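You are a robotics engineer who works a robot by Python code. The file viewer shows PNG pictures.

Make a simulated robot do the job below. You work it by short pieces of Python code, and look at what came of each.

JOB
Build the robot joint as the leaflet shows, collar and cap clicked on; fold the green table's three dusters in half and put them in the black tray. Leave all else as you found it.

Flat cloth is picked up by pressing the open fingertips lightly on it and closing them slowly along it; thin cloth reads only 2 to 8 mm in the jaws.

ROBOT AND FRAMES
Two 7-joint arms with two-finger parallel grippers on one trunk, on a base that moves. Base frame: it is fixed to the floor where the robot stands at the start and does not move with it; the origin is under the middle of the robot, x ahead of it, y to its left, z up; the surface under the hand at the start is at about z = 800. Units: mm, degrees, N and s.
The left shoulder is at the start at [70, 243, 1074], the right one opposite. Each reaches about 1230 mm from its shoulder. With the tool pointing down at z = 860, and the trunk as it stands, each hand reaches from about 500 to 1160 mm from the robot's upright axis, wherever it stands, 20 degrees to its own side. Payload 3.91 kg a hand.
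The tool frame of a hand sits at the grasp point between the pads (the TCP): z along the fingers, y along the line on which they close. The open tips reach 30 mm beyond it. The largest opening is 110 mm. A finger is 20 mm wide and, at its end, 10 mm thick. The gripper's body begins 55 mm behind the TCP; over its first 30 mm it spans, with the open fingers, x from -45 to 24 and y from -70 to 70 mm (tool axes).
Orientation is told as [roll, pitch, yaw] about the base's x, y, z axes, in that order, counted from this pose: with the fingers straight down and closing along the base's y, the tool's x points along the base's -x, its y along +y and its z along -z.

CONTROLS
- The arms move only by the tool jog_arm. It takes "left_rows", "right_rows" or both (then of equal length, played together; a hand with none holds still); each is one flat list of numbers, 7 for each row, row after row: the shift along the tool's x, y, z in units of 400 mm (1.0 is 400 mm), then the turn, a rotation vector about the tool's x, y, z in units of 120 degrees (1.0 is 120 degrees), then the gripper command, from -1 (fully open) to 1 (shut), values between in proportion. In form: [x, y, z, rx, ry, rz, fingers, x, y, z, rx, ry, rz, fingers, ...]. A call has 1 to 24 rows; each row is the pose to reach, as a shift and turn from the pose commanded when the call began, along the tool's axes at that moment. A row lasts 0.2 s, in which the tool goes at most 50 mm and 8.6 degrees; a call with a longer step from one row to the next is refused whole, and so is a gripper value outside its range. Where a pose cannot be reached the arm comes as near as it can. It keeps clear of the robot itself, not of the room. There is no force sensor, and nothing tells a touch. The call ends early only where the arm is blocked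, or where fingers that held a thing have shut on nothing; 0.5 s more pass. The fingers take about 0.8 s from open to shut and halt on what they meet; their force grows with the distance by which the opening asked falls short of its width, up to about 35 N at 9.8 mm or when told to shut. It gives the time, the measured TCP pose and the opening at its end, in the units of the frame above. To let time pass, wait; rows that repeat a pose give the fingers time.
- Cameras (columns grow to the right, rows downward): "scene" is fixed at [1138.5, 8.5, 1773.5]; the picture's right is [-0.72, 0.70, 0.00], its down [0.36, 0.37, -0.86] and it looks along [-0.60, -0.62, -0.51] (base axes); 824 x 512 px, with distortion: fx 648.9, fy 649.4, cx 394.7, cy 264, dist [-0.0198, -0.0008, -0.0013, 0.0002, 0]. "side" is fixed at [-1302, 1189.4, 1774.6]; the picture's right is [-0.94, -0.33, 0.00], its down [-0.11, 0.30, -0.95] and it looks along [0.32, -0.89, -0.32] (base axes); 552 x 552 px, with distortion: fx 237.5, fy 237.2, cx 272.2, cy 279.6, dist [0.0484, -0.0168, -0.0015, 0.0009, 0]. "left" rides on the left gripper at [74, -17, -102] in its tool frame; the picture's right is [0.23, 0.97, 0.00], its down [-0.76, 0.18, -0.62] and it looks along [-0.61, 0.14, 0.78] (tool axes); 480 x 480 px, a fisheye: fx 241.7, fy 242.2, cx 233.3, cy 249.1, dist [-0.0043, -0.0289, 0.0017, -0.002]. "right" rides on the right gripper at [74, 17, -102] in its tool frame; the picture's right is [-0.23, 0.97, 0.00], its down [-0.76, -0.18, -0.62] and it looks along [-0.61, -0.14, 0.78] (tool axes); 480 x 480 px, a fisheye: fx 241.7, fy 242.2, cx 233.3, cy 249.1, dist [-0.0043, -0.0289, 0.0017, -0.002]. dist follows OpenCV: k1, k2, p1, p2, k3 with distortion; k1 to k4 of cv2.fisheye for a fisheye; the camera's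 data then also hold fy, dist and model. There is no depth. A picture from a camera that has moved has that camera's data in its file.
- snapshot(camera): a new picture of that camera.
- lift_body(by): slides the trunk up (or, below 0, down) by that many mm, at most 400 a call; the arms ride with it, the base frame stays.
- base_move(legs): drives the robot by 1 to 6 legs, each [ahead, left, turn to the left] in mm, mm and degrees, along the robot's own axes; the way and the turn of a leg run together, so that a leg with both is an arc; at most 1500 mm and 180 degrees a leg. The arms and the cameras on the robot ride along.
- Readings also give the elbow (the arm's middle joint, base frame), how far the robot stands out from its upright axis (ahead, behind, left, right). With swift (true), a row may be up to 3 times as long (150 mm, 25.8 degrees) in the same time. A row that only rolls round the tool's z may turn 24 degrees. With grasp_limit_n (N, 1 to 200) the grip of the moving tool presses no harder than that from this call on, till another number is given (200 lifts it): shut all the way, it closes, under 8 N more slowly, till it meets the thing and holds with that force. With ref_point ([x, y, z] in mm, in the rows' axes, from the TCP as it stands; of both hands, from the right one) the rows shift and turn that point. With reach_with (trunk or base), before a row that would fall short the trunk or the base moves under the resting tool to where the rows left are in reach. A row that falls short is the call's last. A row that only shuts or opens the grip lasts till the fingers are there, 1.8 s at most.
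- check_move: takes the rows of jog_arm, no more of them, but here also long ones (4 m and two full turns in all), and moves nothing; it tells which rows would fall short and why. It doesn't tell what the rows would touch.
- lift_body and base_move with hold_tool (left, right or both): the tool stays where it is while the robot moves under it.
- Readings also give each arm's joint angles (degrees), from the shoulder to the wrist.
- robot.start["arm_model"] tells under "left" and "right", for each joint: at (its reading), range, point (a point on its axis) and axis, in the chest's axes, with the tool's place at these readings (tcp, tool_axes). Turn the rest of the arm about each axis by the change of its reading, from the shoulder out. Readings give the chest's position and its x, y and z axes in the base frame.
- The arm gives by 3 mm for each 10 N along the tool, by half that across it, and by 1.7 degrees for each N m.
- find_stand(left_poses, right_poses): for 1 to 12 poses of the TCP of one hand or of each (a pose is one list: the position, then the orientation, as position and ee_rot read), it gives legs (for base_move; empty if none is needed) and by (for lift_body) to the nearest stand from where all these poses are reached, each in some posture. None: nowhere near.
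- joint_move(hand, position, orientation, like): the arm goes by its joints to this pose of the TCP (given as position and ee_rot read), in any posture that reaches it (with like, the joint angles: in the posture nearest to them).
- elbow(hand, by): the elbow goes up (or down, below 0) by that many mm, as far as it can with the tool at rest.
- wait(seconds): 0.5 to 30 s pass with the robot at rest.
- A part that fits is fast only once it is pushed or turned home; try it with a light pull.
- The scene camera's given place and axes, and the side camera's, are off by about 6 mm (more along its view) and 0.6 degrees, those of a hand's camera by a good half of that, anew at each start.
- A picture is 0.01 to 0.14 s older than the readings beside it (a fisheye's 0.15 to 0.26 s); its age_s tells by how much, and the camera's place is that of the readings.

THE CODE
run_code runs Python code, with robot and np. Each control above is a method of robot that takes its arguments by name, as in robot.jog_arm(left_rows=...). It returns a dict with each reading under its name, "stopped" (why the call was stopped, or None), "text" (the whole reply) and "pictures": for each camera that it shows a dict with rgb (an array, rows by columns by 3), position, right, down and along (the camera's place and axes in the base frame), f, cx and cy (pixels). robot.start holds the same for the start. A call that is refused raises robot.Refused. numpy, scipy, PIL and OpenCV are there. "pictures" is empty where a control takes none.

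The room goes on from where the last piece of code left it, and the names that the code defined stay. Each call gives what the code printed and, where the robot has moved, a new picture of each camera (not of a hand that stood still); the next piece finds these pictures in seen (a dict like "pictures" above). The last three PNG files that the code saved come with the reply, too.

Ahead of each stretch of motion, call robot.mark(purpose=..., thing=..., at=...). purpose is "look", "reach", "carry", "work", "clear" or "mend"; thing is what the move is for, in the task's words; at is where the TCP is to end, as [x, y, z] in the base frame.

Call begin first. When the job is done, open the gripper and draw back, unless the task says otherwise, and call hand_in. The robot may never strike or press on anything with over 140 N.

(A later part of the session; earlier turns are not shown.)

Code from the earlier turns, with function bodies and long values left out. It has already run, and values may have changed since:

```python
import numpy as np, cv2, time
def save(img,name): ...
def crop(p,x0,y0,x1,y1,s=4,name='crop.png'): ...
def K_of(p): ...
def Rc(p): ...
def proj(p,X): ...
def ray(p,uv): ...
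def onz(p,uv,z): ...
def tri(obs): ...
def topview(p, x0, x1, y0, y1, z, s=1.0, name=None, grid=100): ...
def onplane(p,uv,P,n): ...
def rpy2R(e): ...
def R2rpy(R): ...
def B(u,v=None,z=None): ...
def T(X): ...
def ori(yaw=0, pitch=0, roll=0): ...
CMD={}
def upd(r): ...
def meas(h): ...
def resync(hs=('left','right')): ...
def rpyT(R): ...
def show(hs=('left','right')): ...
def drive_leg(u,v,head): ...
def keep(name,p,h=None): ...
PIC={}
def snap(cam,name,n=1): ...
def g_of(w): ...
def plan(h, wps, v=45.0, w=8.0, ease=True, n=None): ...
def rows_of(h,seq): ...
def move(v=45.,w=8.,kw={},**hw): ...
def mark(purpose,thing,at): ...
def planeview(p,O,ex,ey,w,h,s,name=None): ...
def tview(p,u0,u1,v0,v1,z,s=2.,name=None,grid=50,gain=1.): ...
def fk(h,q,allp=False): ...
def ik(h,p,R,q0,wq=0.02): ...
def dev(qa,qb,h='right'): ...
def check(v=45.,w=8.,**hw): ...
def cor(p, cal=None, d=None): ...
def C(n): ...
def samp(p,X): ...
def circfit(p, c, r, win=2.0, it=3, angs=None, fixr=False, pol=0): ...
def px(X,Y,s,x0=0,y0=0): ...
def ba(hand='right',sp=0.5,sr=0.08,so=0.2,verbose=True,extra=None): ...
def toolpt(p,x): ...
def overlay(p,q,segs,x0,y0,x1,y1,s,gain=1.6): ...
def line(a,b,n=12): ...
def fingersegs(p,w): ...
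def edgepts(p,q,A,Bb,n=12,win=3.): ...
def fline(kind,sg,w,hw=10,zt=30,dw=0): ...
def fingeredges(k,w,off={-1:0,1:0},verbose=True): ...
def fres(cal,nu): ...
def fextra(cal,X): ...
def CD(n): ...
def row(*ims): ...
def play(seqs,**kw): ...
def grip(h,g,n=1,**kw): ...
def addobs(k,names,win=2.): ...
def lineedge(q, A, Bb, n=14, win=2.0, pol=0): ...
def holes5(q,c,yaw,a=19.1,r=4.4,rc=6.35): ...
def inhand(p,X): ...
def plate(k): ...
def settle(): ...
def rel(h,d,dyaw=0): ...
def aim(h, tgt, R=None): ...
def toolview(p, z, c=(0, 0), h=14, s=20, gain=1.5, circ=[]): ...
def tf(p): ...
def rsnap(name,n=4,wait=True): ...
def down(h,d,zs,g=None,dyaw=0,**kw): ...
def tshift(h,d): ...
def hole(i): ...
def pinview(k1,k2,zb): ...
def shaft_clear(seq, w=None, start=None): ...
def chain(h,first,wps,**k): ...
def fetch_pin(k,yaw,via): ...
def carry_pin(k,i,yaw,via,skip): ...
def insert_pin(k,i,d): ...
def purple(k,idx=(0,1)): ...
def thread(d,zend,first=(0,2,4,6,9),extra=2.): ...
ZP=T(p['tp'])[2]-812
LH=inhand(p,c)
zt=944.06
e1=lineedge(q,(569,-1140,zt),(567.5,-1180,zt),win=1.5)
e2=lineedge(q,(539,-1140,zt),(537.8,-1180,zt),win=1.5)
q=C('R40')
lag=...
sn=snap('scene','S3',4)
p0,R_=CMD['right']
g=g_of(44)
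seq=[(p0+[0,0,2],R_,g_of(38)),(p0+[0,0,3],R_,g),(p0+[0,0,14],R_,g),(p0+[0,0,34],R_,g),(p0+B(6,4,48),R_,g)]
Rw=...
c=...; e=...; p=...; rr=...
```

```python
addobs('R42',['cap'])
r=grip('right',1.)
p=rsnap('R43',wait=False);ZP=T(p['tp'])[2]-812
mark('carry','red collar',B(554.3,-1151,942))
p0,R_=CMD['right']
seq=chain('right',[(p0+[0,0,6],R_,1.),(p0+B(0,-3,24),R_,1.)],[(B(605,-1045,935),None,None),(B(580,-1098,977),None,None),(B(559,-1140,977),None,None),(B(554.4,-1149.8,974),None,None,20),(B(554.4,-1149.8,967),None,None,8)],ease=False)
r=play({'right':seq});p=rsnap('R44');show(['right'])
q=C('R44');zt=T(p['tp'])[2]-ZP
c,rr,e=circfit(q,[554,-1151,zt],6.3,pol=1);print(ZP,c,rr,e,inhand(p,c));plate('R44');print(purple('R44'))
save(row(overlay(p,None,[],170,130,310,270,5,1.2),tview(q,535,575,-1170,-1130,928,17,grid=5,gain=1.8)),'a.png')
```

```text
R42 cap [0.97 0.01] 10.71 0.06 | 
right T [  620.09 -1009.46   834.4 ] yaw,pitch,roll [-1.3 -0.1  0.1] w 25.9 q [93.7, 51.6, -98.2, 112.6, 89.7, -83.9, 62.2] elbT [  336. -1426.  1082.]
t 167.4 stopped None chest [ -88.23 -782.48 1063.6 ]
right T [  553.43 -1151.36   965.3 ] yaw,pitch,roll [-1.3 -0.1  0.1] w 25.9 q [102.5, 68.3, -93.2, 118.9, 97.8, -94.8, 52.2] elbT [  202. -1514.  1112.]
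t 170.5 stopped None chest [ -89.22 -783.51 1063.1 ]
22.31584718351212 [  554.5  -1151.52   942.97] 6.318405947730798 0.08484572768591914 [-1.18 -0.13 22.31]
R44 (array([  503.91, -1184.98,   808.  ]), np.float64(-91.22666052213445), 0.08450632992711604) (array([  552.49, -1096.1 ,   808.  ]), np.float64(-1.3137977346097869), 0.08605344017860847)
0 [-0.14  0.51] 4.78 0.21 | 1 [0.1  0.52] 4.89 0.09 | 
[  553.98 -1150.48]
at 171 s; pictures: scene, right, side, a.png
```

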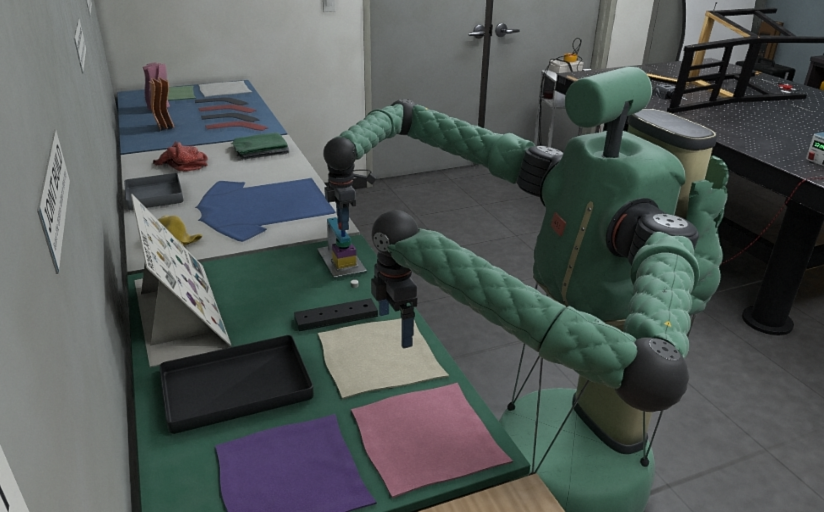

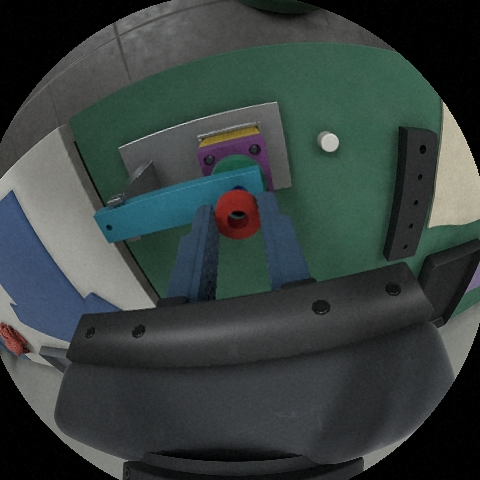

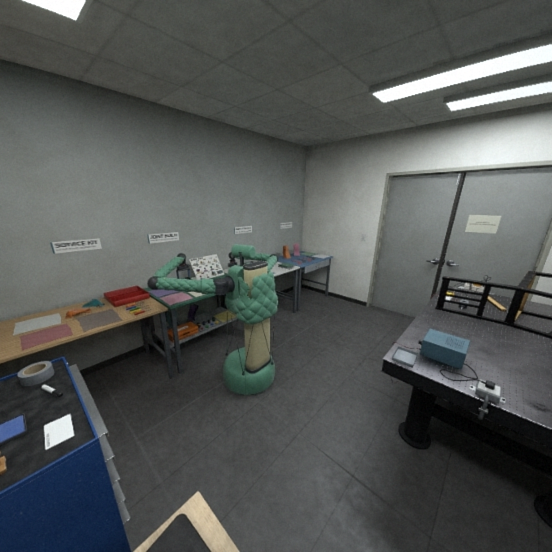

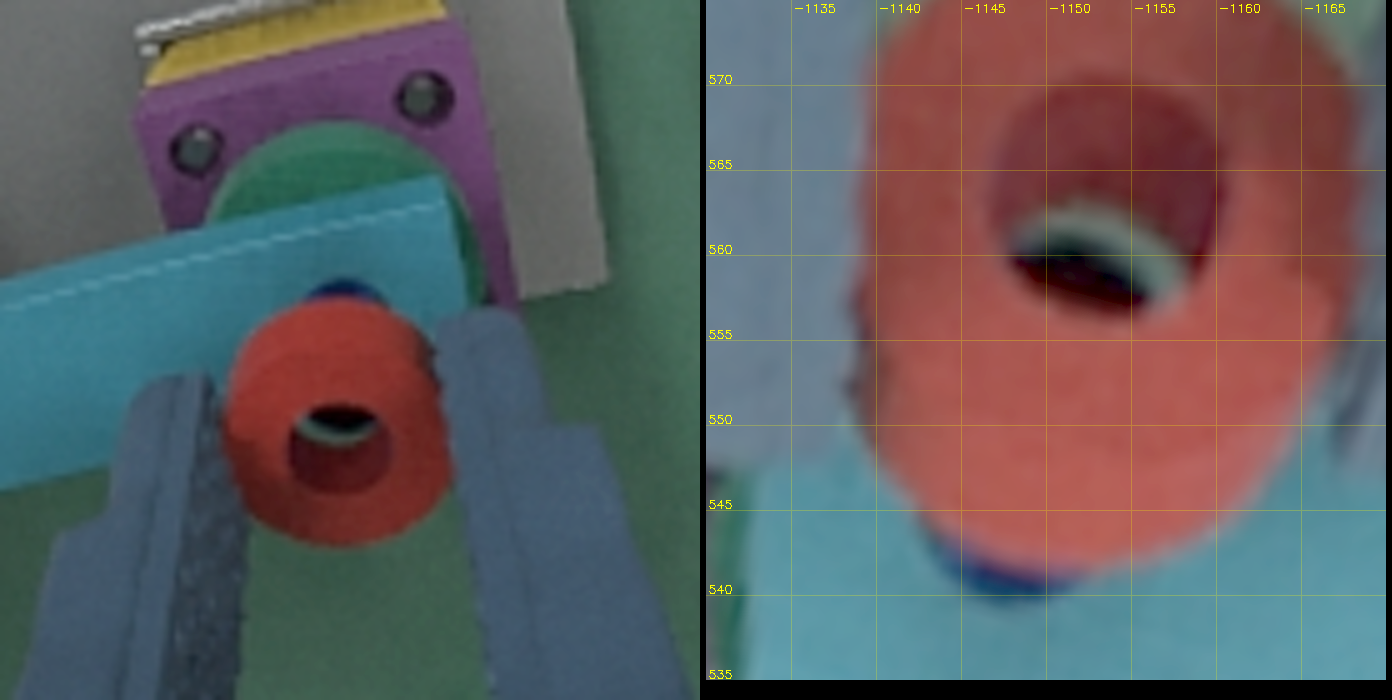

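```python
mark('work','red collar',B(554,-1151,942.5))
lag=down('right',(0,0.5),(0,2,4,6,9))
if lag[2]<1.5:
    lag=down('right',(0,0),(3,6,9,12,14))
p=rsnap('R45');q=C('R45');zt=T(p['tp'])[2]-ZP;print('collar top',zt)
c,rr,e=circfit(q,[554.5,-1151,zt],14.05,pol=0,win=1.5);print(c,rr,e,inhand(p,c))
save(row(overlay(PIC['R44'],None,[],180,150,300,270,6,1.2),overlay(p,None,[],180,150,300,270,6,1.2)),'a.png')
```

```text
right T [  553.16 -1150.4    956.8 ] yaw,pitch,roll [-1.3 -0.1  0.1] w 25.9 q [101.8, 68.3, -93.3, 119.1, 97.2, -94.2, 52.3] elbT [  202. -1514.  1109.]
t 172.1 stopped None chest [ -89.22 -783.51 1063.1 ]
  lag [-0.28  0.47  0.5 ]
right T [  553.36 -1150.64   943.5 ] yaw,pitch,roll [-1.3 -0.   0.1] w 25.9 q [100.7, 68.5, -93.6, 119.3, 96.2, -93.2, 52.3] elbT [  202. -1514.  1105.]
t 173.5 stopped None chest [ -89.35 -783.46 1063.1 ]
  lag [ 0.2  -0.24  0.7 ]
collar top 921.226382746766
[  554.59 -1150.81   921.23] 13.933072707123877 0.22008382611633337 [-1.17 -0.14 22.31]
at 174 s; pictures: scene, right, side, a.png
```

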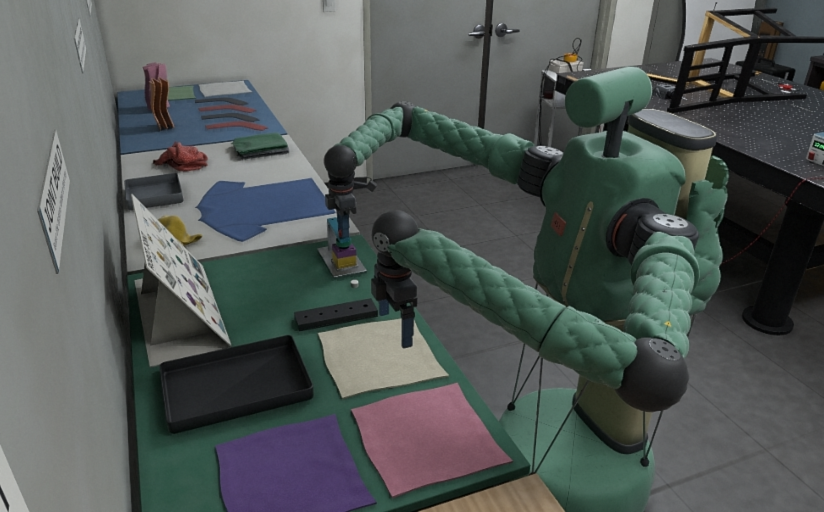

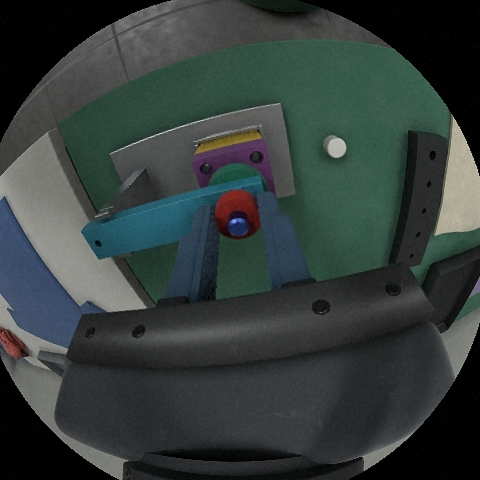

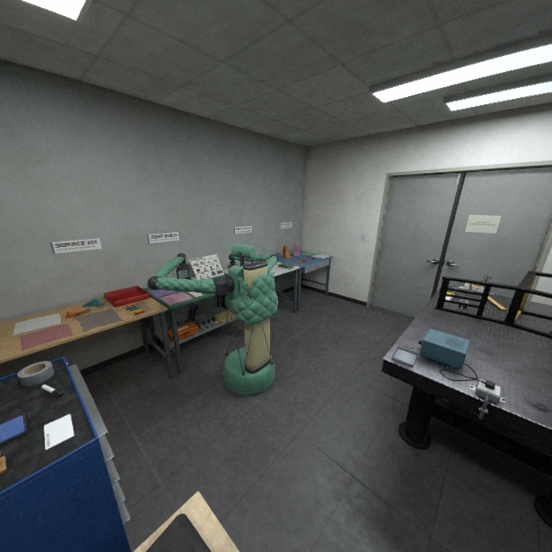

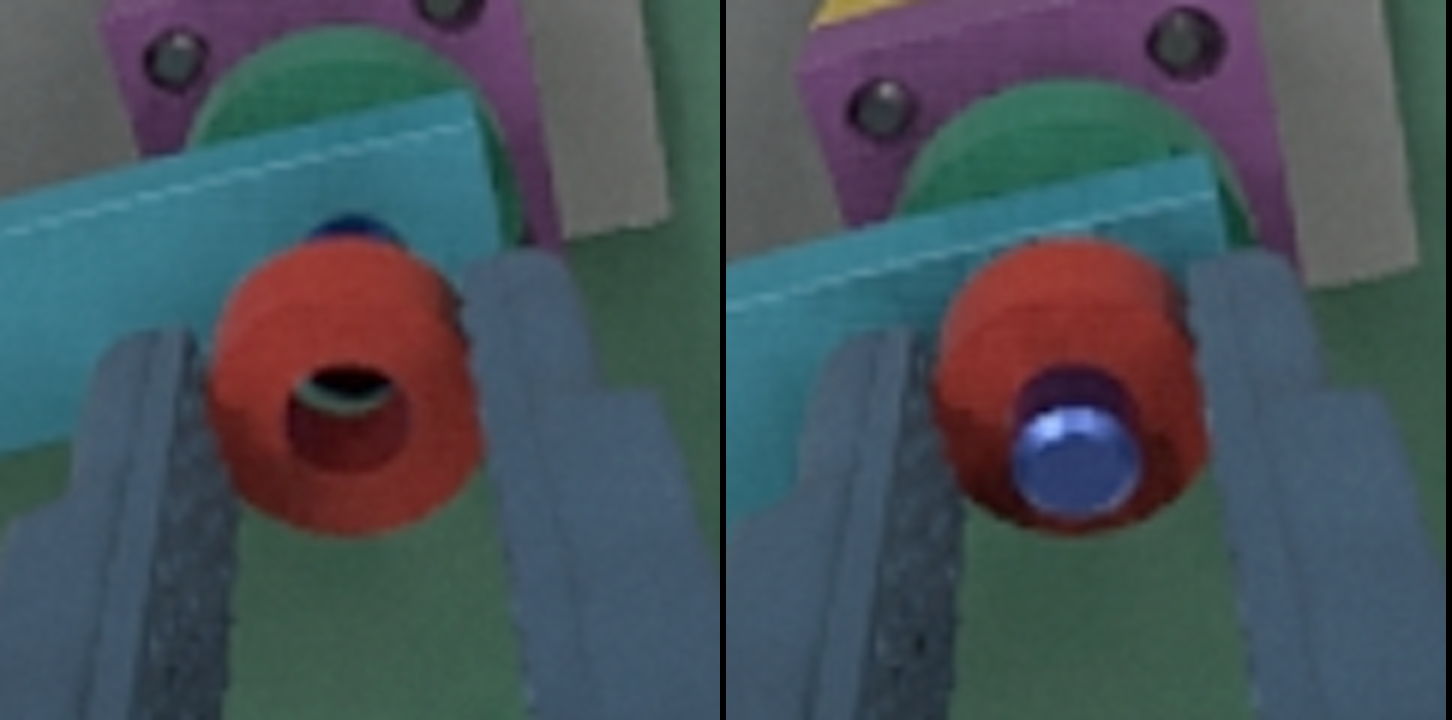

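```python
lag=down('right',(0,0),(2,4,6,8,9,9))
p=rsnap('R46');show(['right']);q=C('R46');zt=T(p['tp'])[2]-ZP;print('collar top',zt)
c,rr,e=circfit(q,[554.5,-1151,zt],14.05,pol=0,win=1.5);print(c,rr,e,inhand(p,c))
save(row(overlay(PIC['R45'],None,[],180,150,300,270,6,1.2),overlay(p,None,[],180,150,300,270,6,1.2)),'a.png')
```

```text
right T [  553.79 -1150.36   941.4 ] yaw,pitch,roll [-1.3  0.1  0. ] w 24.8 q [100.3, 68.4, -93.5, 119.2, 95.9, -93.1, 52.2] elbT [  203. -1513.  1103.]
t 175.3 stopped None chest [ -90.72 -782.71 1063.1 ]
  lag [0.3  0.33 6.9 ]
right T [  553.44 -1150.29   941.4 ] yaw,pitch,roll [-1.3  0.1 -0.1] w 24.8 q [100.3, 68.4, -93.6, 119.3, 95.8, -93.2, 52.3] elbT [  203. -1513.  1103.]
t 175.8 stopped None chest [ -90.72 -782.71 1063.1 ]
collar top 919.1054784565168
[  554.89 -1150.71   919.11] 13.978221535072151 0.3670896114333635 [-1.47 -0.37 22.32]
at 176 s; pictures: scene, side, a.png
```

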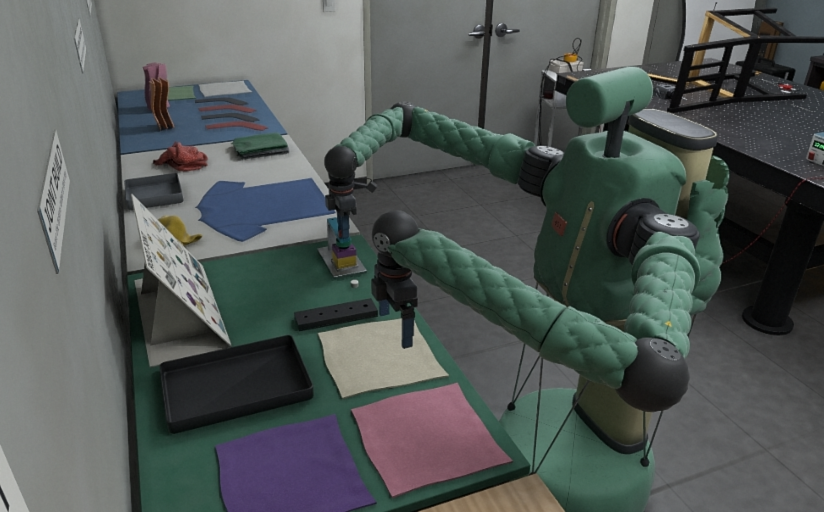

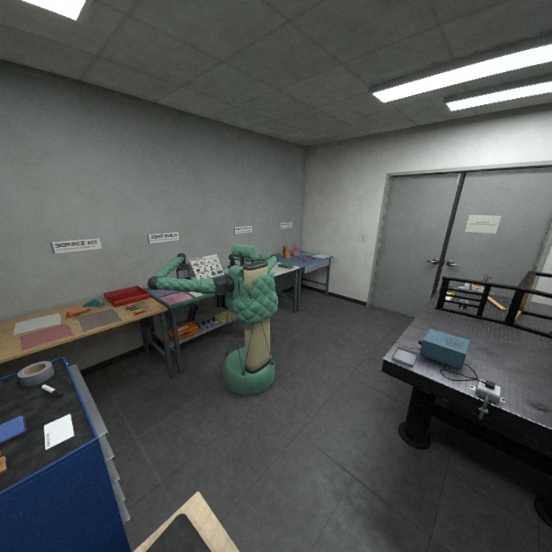

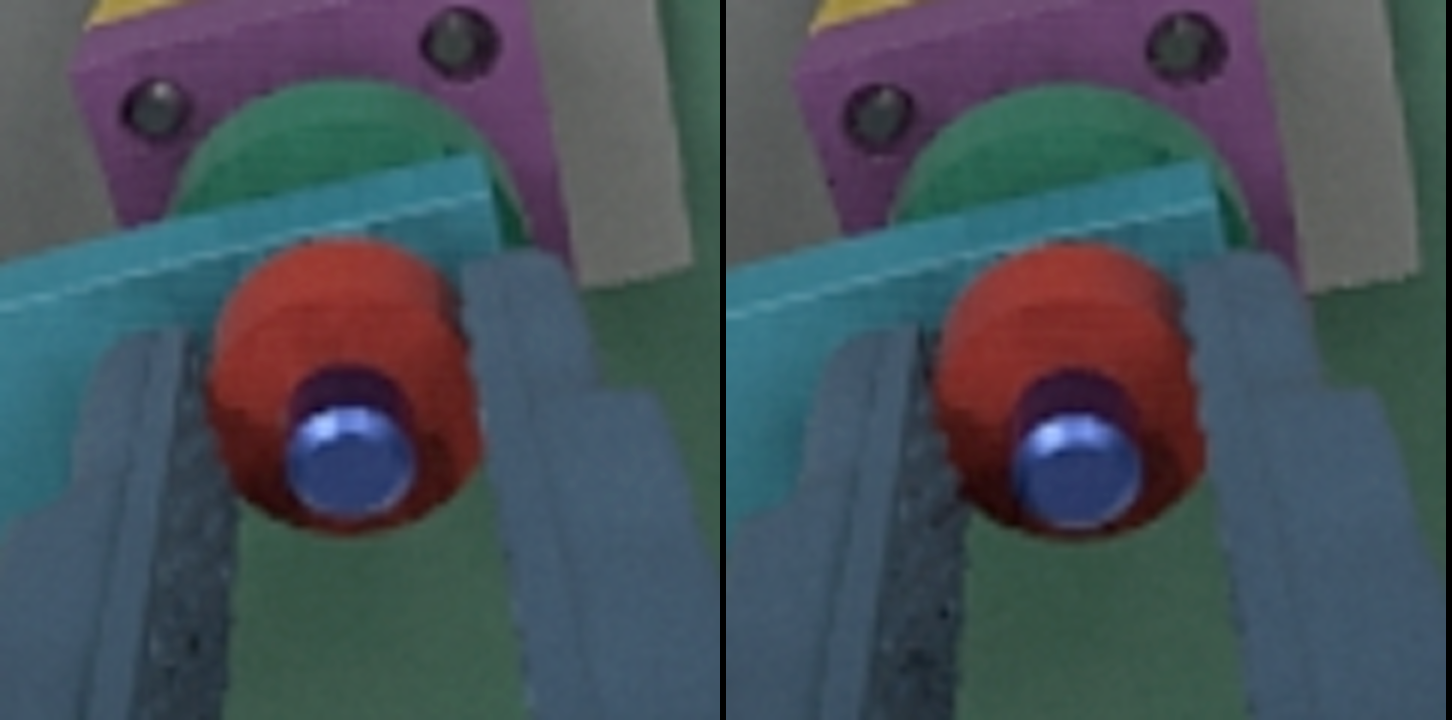

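```python
lag=down('right',(0,0),(-4,-8,-10,-11.5))
p=rsnap('R47');show(['right']);print('cmd',T(CMD['right'][0]));q=C('R47');zt=T(p['tp'])[2]-ZP;print('collar top',zt)
save(row(overlay(PIC['R46'],None,[],180,150,300,270,6,1.2),overlay(p,None,[],180,150,300,270,6,1.2)),'a.png')
```

```text
right T [  553.7 -1150.4   944.4] yaw,pitch,roll [-1.3 -0.1  0.1] w 24.8 q [101.8, 68.3, -94.7, 119.3, 96.5, -93.0, 52.3] elbT [  202. -1514.  1108.]
t 176.9 stopped None chest [ -89.09 -783.57 1062.9 ]
  lag [ 0.26 -0.11 -8.5 ]
right T [  553.79 -1150.36   944.5 ] yaw,pitch,roll [-1.3 -0.1  0.1] w 24.8 q [101.8, 68.3, -94.7, 119.3, 96.5, -93.0, 52.3] elbT [  202. -1514.  1108.]
t 177.4 stopped None chest [ -89.09 -783.57 1062.9 ]
cmd [  554.4 -1149.3   946.5]
collar top 922.274801909791
at 177 s; pictures: scene, right, side, a.png
```

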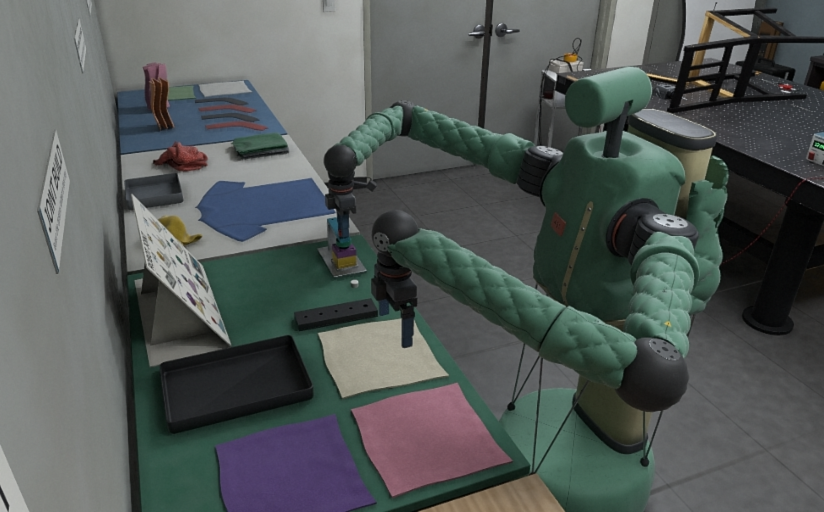

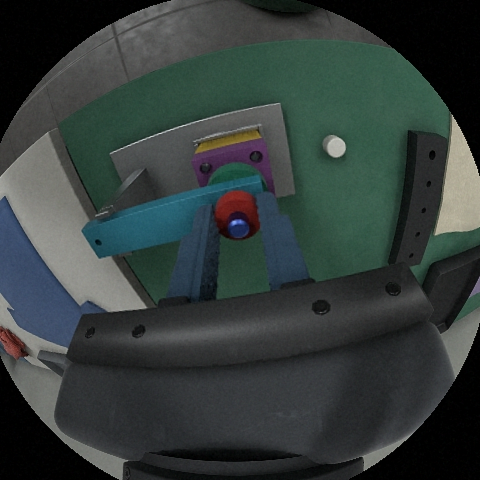

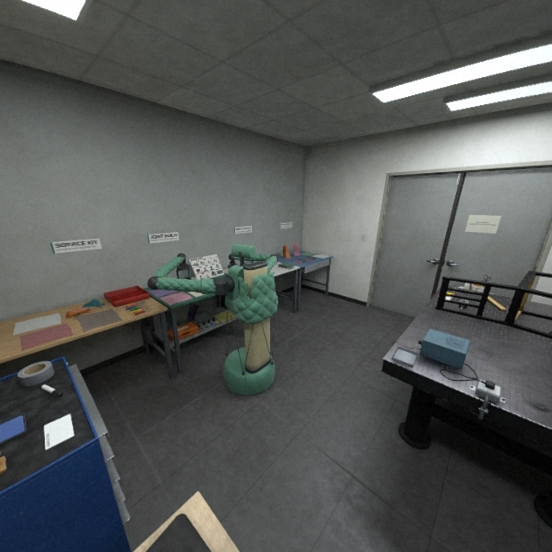

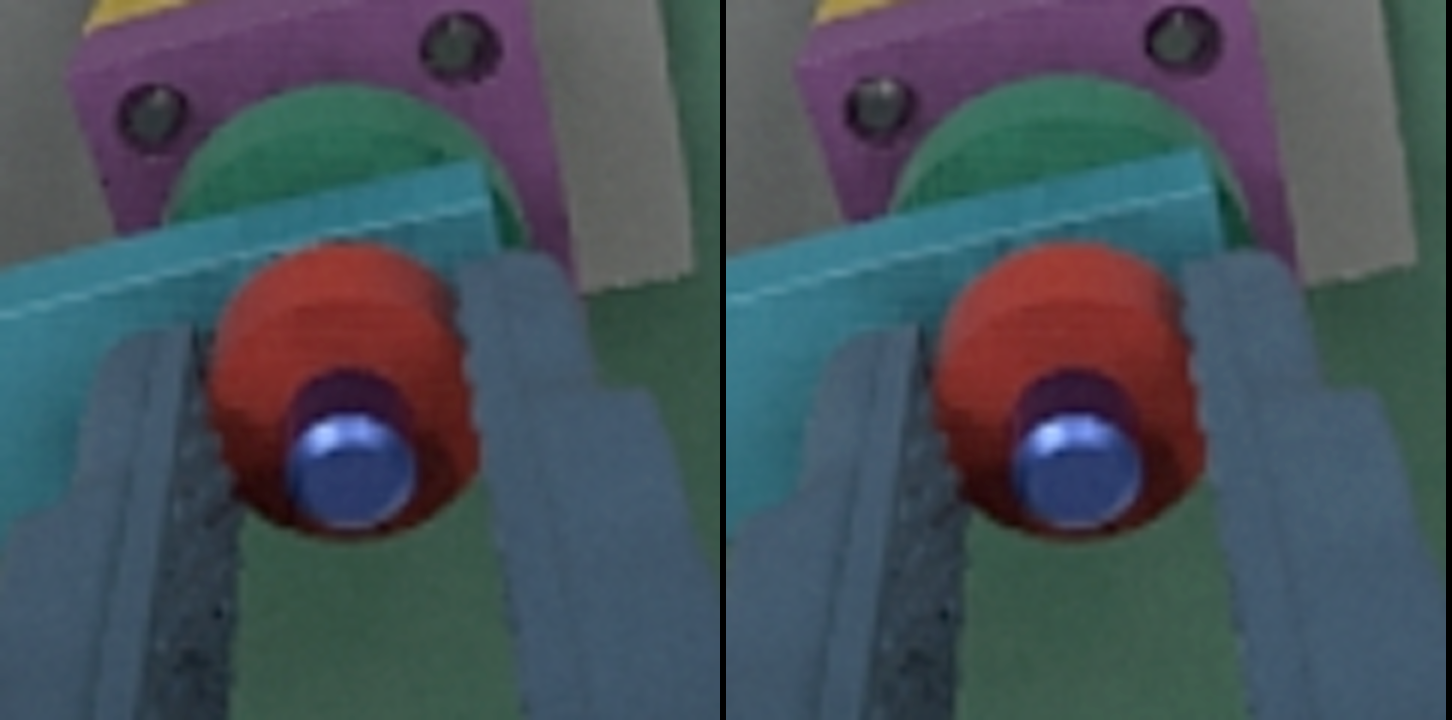

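```python
lag=down('right',(0,0),(2,4,4.5))
p0,R_=CMD['right'];g=g_of(42)
mark('clear','red collar',B(556,-1140,978))
seq=[(p0+[0,0,1],R_,g_of(36)),(p0+[0,0,2],R_,g),(p0+[0,0,12],R_,g),(p0+[0,0,28],R_,g),(p0+B(1,20,34),R_,g)]
r=play({'right':seq})
mark('reach','white cap',B(560.2,-1046.3,834))
Rw=[(B(558,-1070,965),None,None),(B(560,-1046,905),None,g_of(36)),(B(560,-1045.2,860),None,None,28),(B(560,-1045.2,835.5),None,None,14)]
if check(right=Rw):
    r=move(right=Rw);p=rsnap('R48');show(['right']);tp=T(p['tp'])
    c,rr,e=circfit(C('R48'),[560.2,-1046.3,813.5],10.7,pol=-1);print(c,rr,e,inhand(p,c))
    save(row(overlay(p,None,[],180,160,300,270,6,1.),toolview(p,tp[2]-813.5,h=16,s=18,gain=1,circ=[(0,0,11)])),'a.png')
```

```text
right T [  553.53 -1150.25   941.5 ] yaw,pitch,roll [-1.3 -0.1 -0. ] w 24.8 q [101.5, 68.4, -94.8, 119.3, 96.2, -92.8, 52.3] elbT [  202. -1514.  1107.]
t 178.3 stopped None chest [ -89.35 -783.46 1063.  ]
  lag [-0.26  0.11  1.5 ]
right T [  560.01 -1046.72   834.9 ] yaw,pitch,roll [-1.3 -0.2 -0.1] w 36.0 q [93.7, 58.7, -98.2, 120.7, 88.7, -84.6, 63.3] elbT [  284. -1467.  1079.]
t 182.7 stopped None chest [ -88.72 -782.88 1062.9 ]
right T [  560.06 -1046.59   834.9 ] yaw,pitch,roll [-1.3 -0.1 -0.1] w 36.0 q [93.7, 58.7, -98.2, 120.7, 88.7, -84.6, 63.3] elbT [  284. -1467.  1079.]
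t 183.2 stopped None chest [ -88.72 -782.88 1062.9 ]
[  560.17 -1046.38   813.5 ] 10.710054756564379 0.09344160967479809 [-0.18  0.22 21.38]
at 183 s; pictures: scene, right, side, a.png
```

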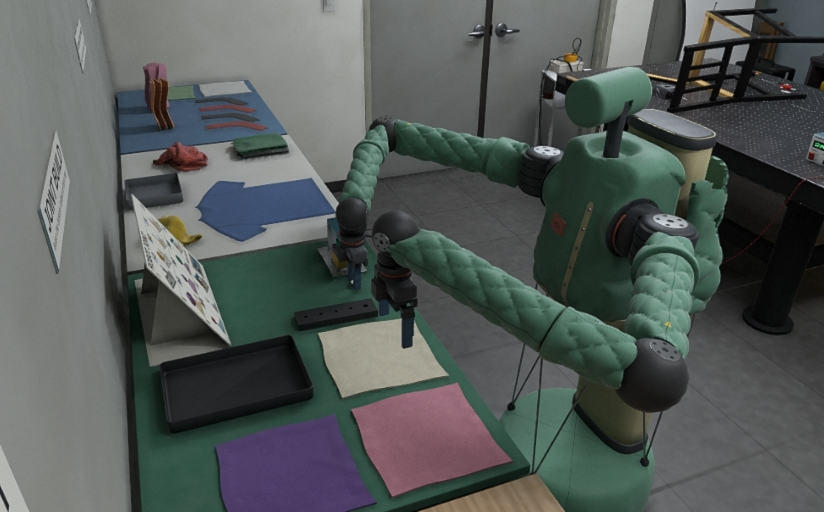

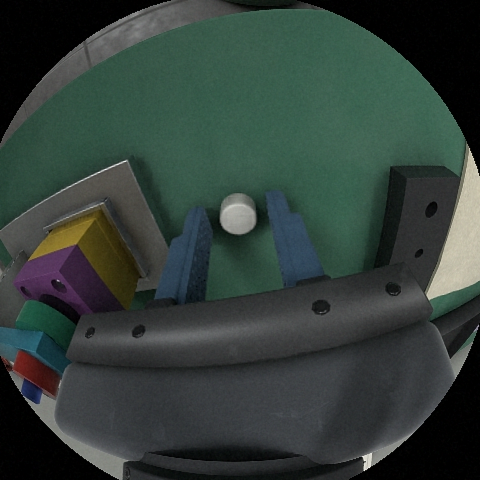

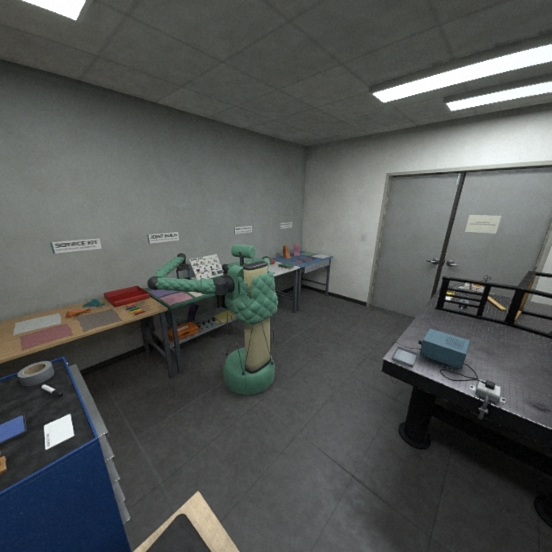

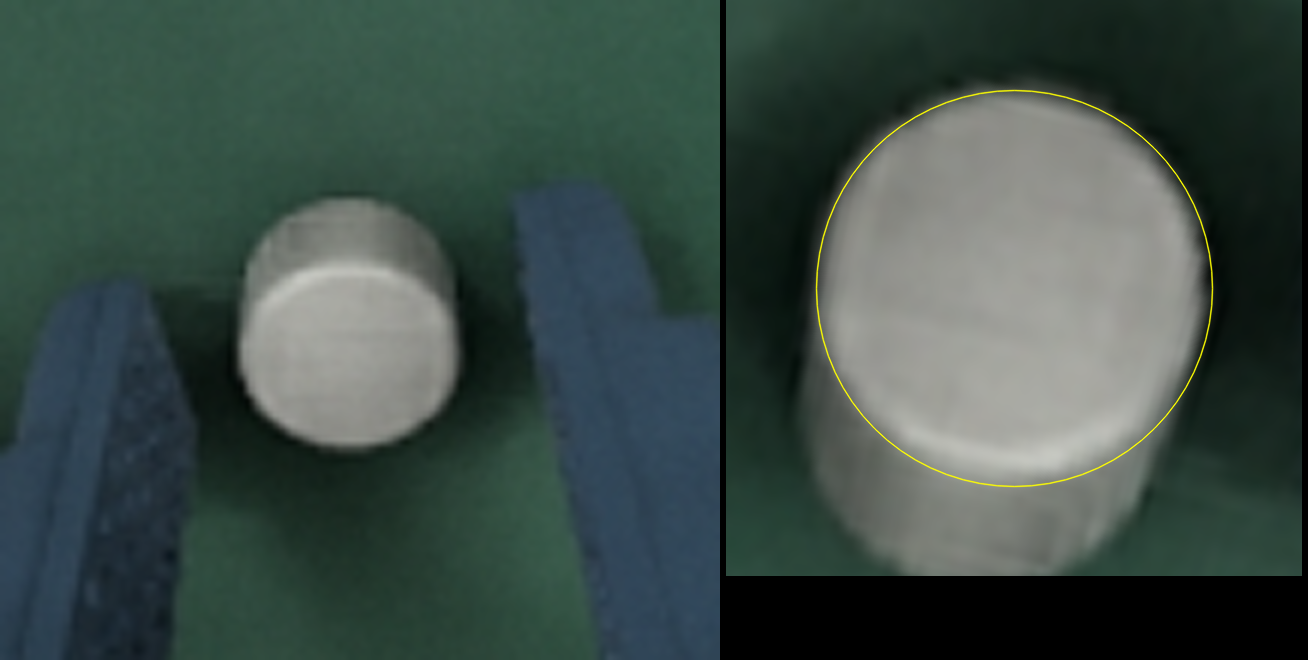

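```python
r=grip('right',1.)
p=rsnap('R49',wait=False);ZP=T(p['tp'])[2]-813.5
mark('carry','white cap',B(554.3,-1151,955))
p0,R_=CMD['right']
seq=chain('right',[(p0+[0,0,6],R_,1.),(p0+B(0,0,24),R_,1.)],[(B(560,-1050,925),None,None),(B(558,-1090,977),None,None),(B(555,-1138,977),None,None),(B(554.4,-1149.6,974),None,None,20),(B(554.4,-1149.6,967.5),None,None,8)],ease=False)
r=play({'right':seq});p=rsnap('R50');show(['right'])
q=C('R50');zt=T(p['tp'])[2]-ZP
c,rr,e=circfit(q,T(toolpt(p,[-.5,0,ZP])),10.7,pol=-1);print(ZP,c,rr,e,inhand(p,c));plate('R50')
print('cap bottom',circfit(q,c-[0,0,13.5],11,pol=0,win=1.5,angs=np.arange(115,230,5),fixr=True))
print('collar top',circfit(q,[554.5,-1151,920],14.05,pol=0,win=1.5,angs=np.arange(115,230,5),fixr=True),'bottom',circfit(q,[554.5,-1151,908.1],14.05,pol=0,win=1.5,angs=np.arange(115,230,5),fixr=True))
save(row(overlay(p,None,[],180,150,300,270,6,1.2),tview(q,535,575,-1170,-1130,920,17,grid=5,gain=1.2)),'a.png')
```

```text
right T [  560.06 -1046.59   834.3 ] yaw,pitch,roll [-1.3 -0.2 -0.1] w 20.9 q [93.7, 58.7, -98.2, 120.6, 88.7, -84.6, 63.2] elbT [  284. -1467.  1078.]
t 184.0 stopped None chest [ -88.72 -782.88 1062.9 ]
right T [  553.67 -1151.7    966.2 ] yaw,pitch,roll [-1.2 -0.1  0.1] w 20.9 q [103.1, 68.2, -93.9, 118.8, 97.9, -94.6, 52.1] elbT [  202. -1513.  1115.]
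t 186.5 stopped None chest [ -89.22 -783.51 1063.5 ]
20.788392199460986 [  553.82 -1151.82   945.33] 10.66348063286959 0.30464562505368153 [-0.16 -0.19 20.79]
R50 (array([  504.06, -1184.98,   808.  ]), np.float64(-91.25817549765065), 0.05608486004989949) (array([  552.5, -1095.9,   808. ]), np.float64(-1.3184230995622448), 0.11828271365287414)
cap bottom (array([  554.47, -1151.83,   931.83]), 11, 0.07344020623251346)
collar top (array([  554.98, -1150.57,   920.  ]), 14.05, 0.18128226895878008) bottom (array([  554.92, -1150.83,   908.1 ]), 14.05, 0.11049420020750667)
at 186 s; pictures: scene, right, side, a.png
```

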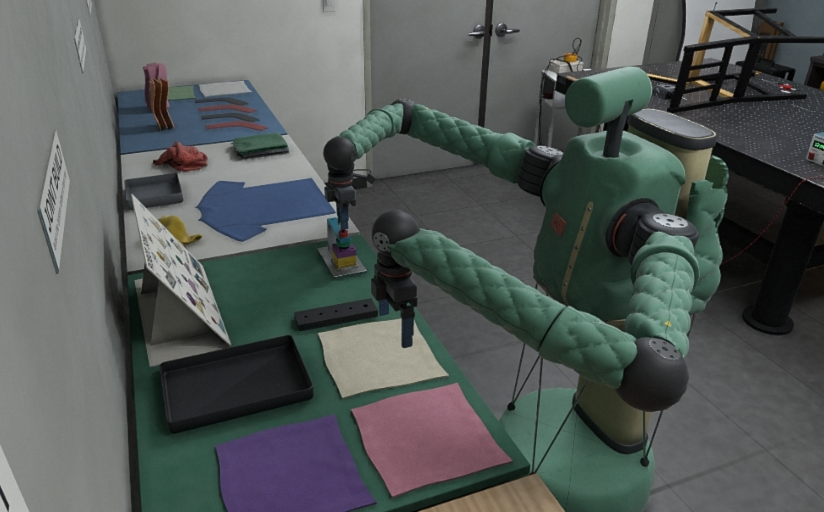

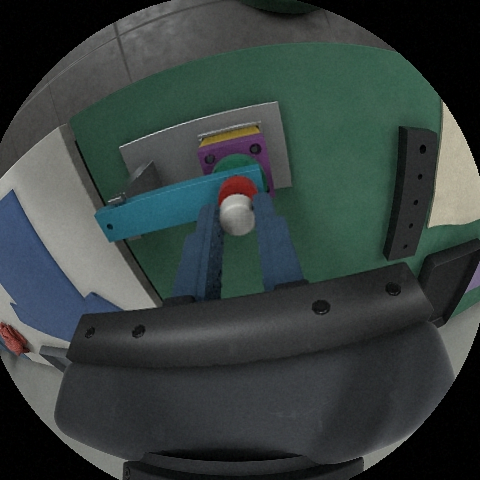

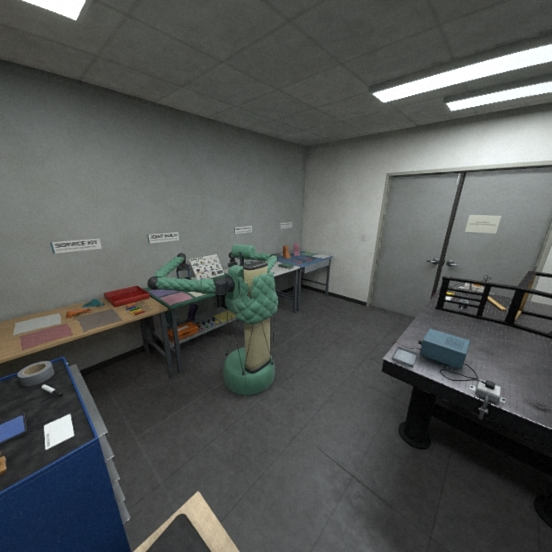

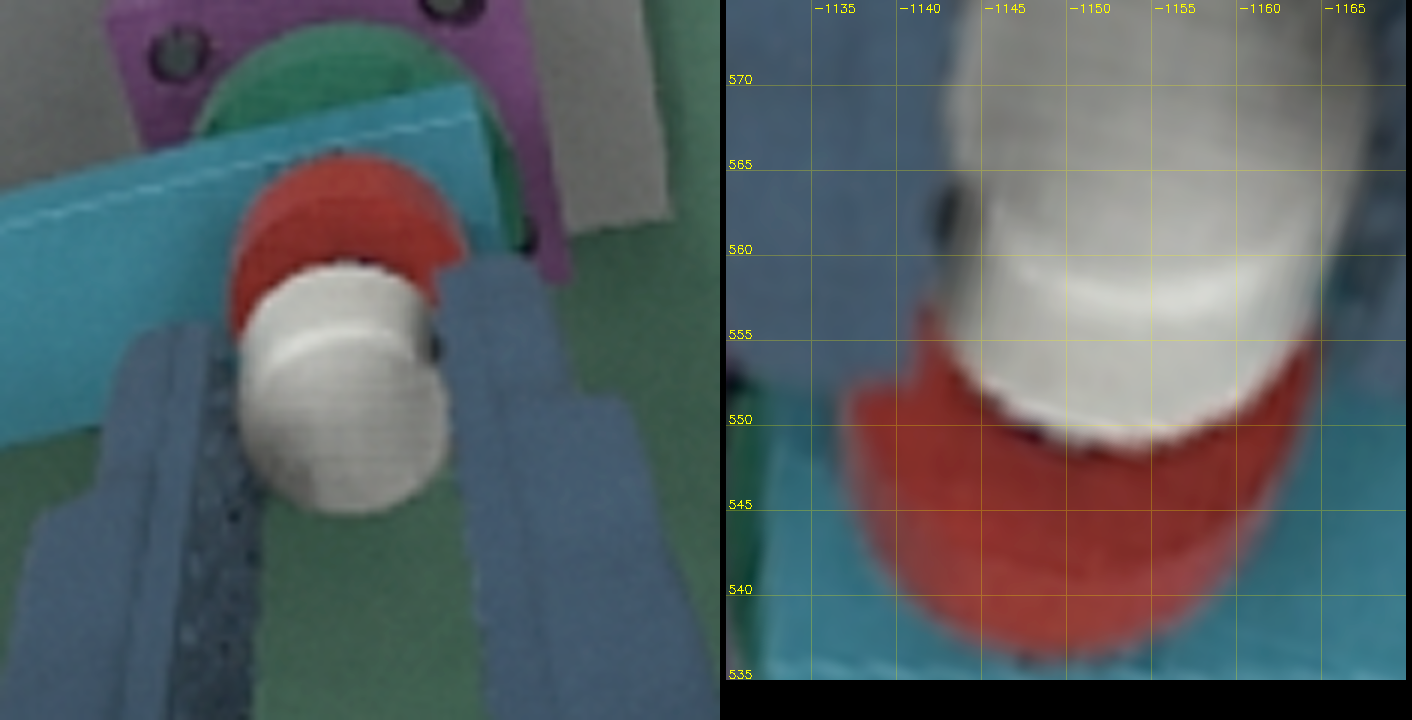

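```python
mark('work','white cap',B(554.2,-1150.8,954.5))
lag=down('right',(0.55,0.8),(0,1.5,3,5,7,9))
if lag[2]<1.5:
    lag=down('right',(0,0),(2,4,6,8,10,12,12))
p=rsnap('R51');show(['right']);q=C('R51');zt=T(p['tp'])[2]-ZP;print('cap bottom',zt-13.5)
print('cap bottom',circfit(q,[554.7,-1150.8,zt-13.5],11,pol=0,win=1.5,angs=np.arange(115,230,5),fixr=True))
save(row(overlay(PIC['R50'],None,[],180,150,300,270,6,1.2),overlay(p,None,[],180,150,300,270,6,1.2)),'a.png')
```

```text
right T [  554.14 -1150.98   957.7 ] yaw,pitch,roll [-1.2 -0.1  0.1] w 20.9 q [102.4, 68.3, -94.1, 119.0, 97.3, -94.0, 52.1] elbT [  202. -1513.  1112.]
t 188.1 stopped None chest [ -89.29 -783.33 1063.5 ]
  lag [-0.08 -0.08  0.5 ]
right T [  554.7  -1150.21   956.1 ] yaw,pitch,roll [-1.2  0.2 -0. ] w 20.9 q [101.9, 68.2, -93.9, 118.8, 96.9, -93.7, 52.0] elbT [  204. -1513.  1111.]
t 189.5 stopped None chest [ -91.41 -782.34 1063.8 ]
  lag [ 0.56  0.76 10.4 ]
right T [  554.98 -1150.1    955.9 ] yaw,pitch,roll [-1.2  0.2 -0. ] w 20.5 q [101.9, 68.1, -93.9, 118.8, 96.9, -93.7, 52.0] elbT [  204. -1513.  1110.]
t 190.1 stopped None chest [ -91.41 -782.34 1063.6 ]
cap bottom 921.6156399884712
cap bottom (array([  555.92, -1150.4 ,   921.62]), 11, 0.07945251014844246)
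at 190 s; pictures: scene, right, side, a.png
```

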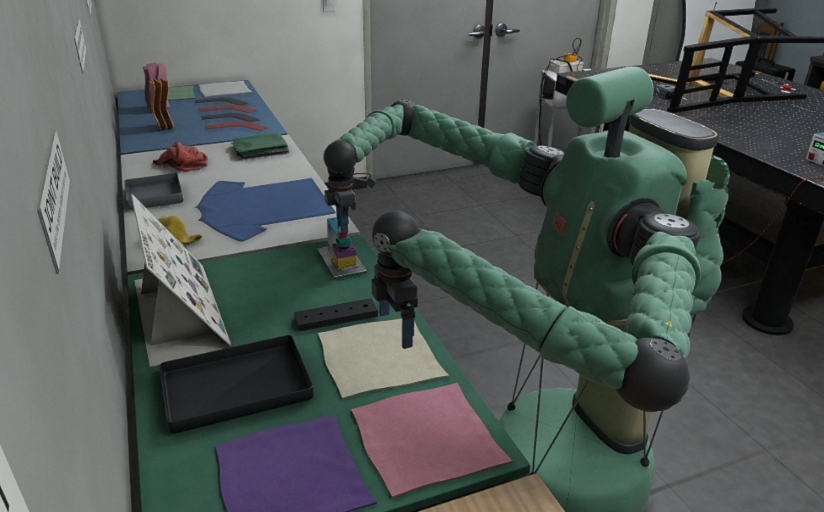

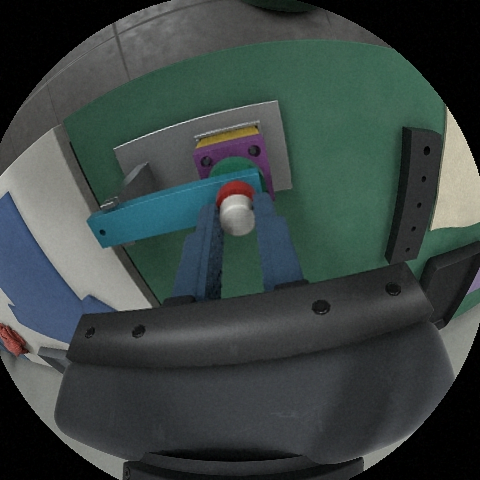

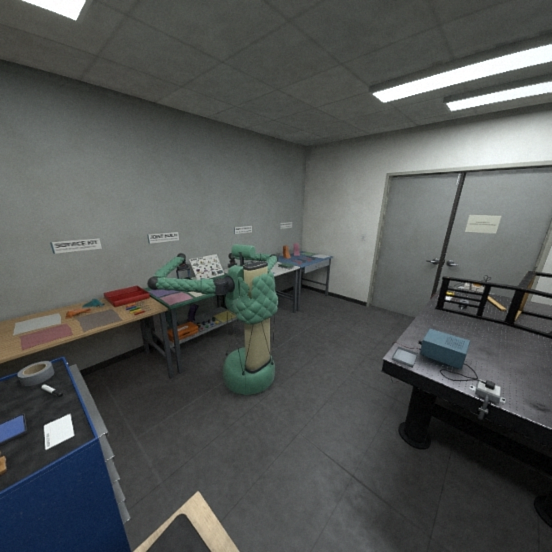

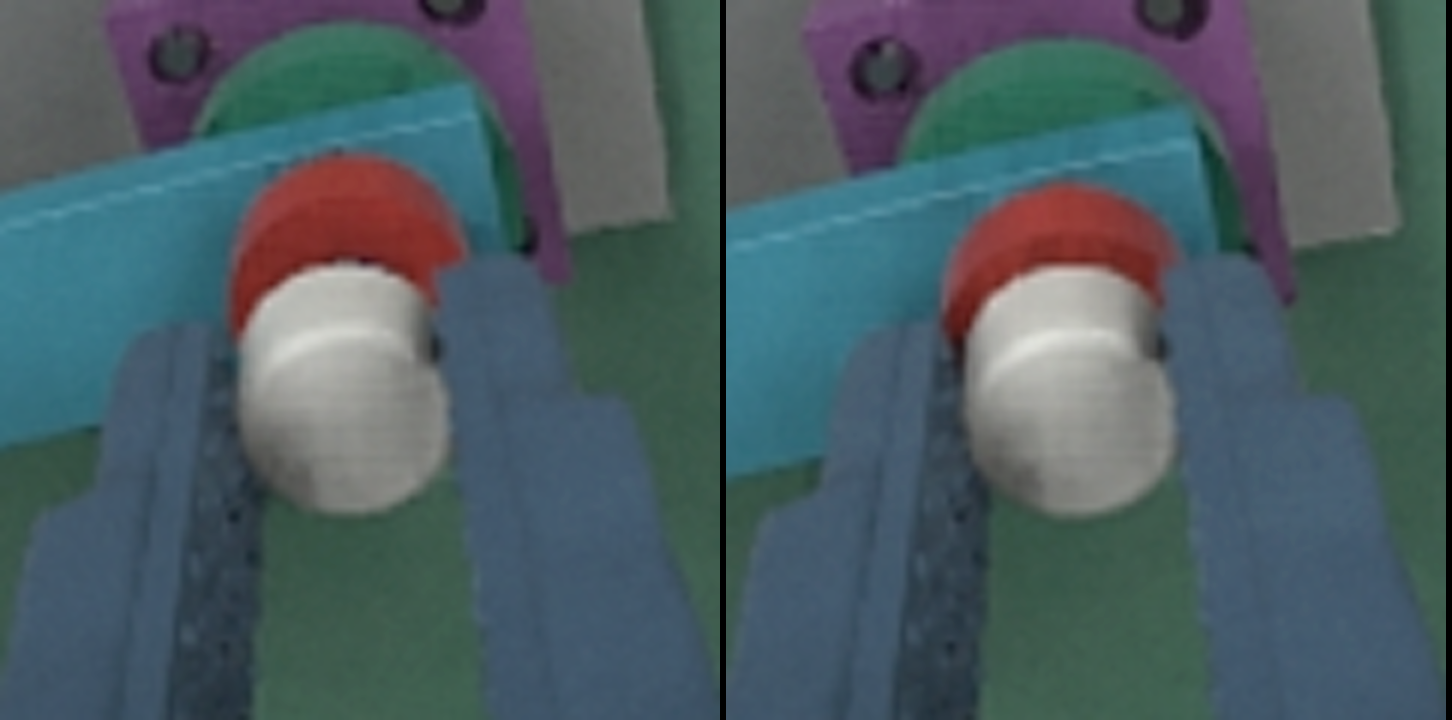

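```python
lag=down('right',(0,0),(-5,-10,-13,-14.5))
p=rsnap('R52');show(['right']);print('cmd',T(CMD['right'][0]))
save(row(overlay(PIC['R51'],None,[],180,150,300,270,6,1.2),overlay(p,None,[],180,150,300,270,6,1.2)),'a.png')
```

```text
right T [  554.05 -1151.01   959.2 ] yaw,pitch,roll [-1.2  0.1  0.2] w 20.5 q [102.1, 68.4, -93.4, 119.1, 97.3, -94.2, 52.2] elbT [  202. -1514.  1111.]
t 191.2 stopped None chest [ -89.   -783.53 1063.4 ]
  lag [ -0.93  -0.91 -11.2 ]
right T [  554.05 -1151.01   959.3 ] yaw,pitch,roll [-1.2  0.1  0.2] w 20.5 q [102.1, 68.3, -93.4, 119.1, 97.3, -94.2, 52.2] elbT [  202. -1514.  1111.]
t 191.7 stopped None chest [ -89.   -783.53 1063.5 ]
cmd [  554.95 -1148.8    961.  ]
at 192 s; pictures: scene, right, side, a.png
```

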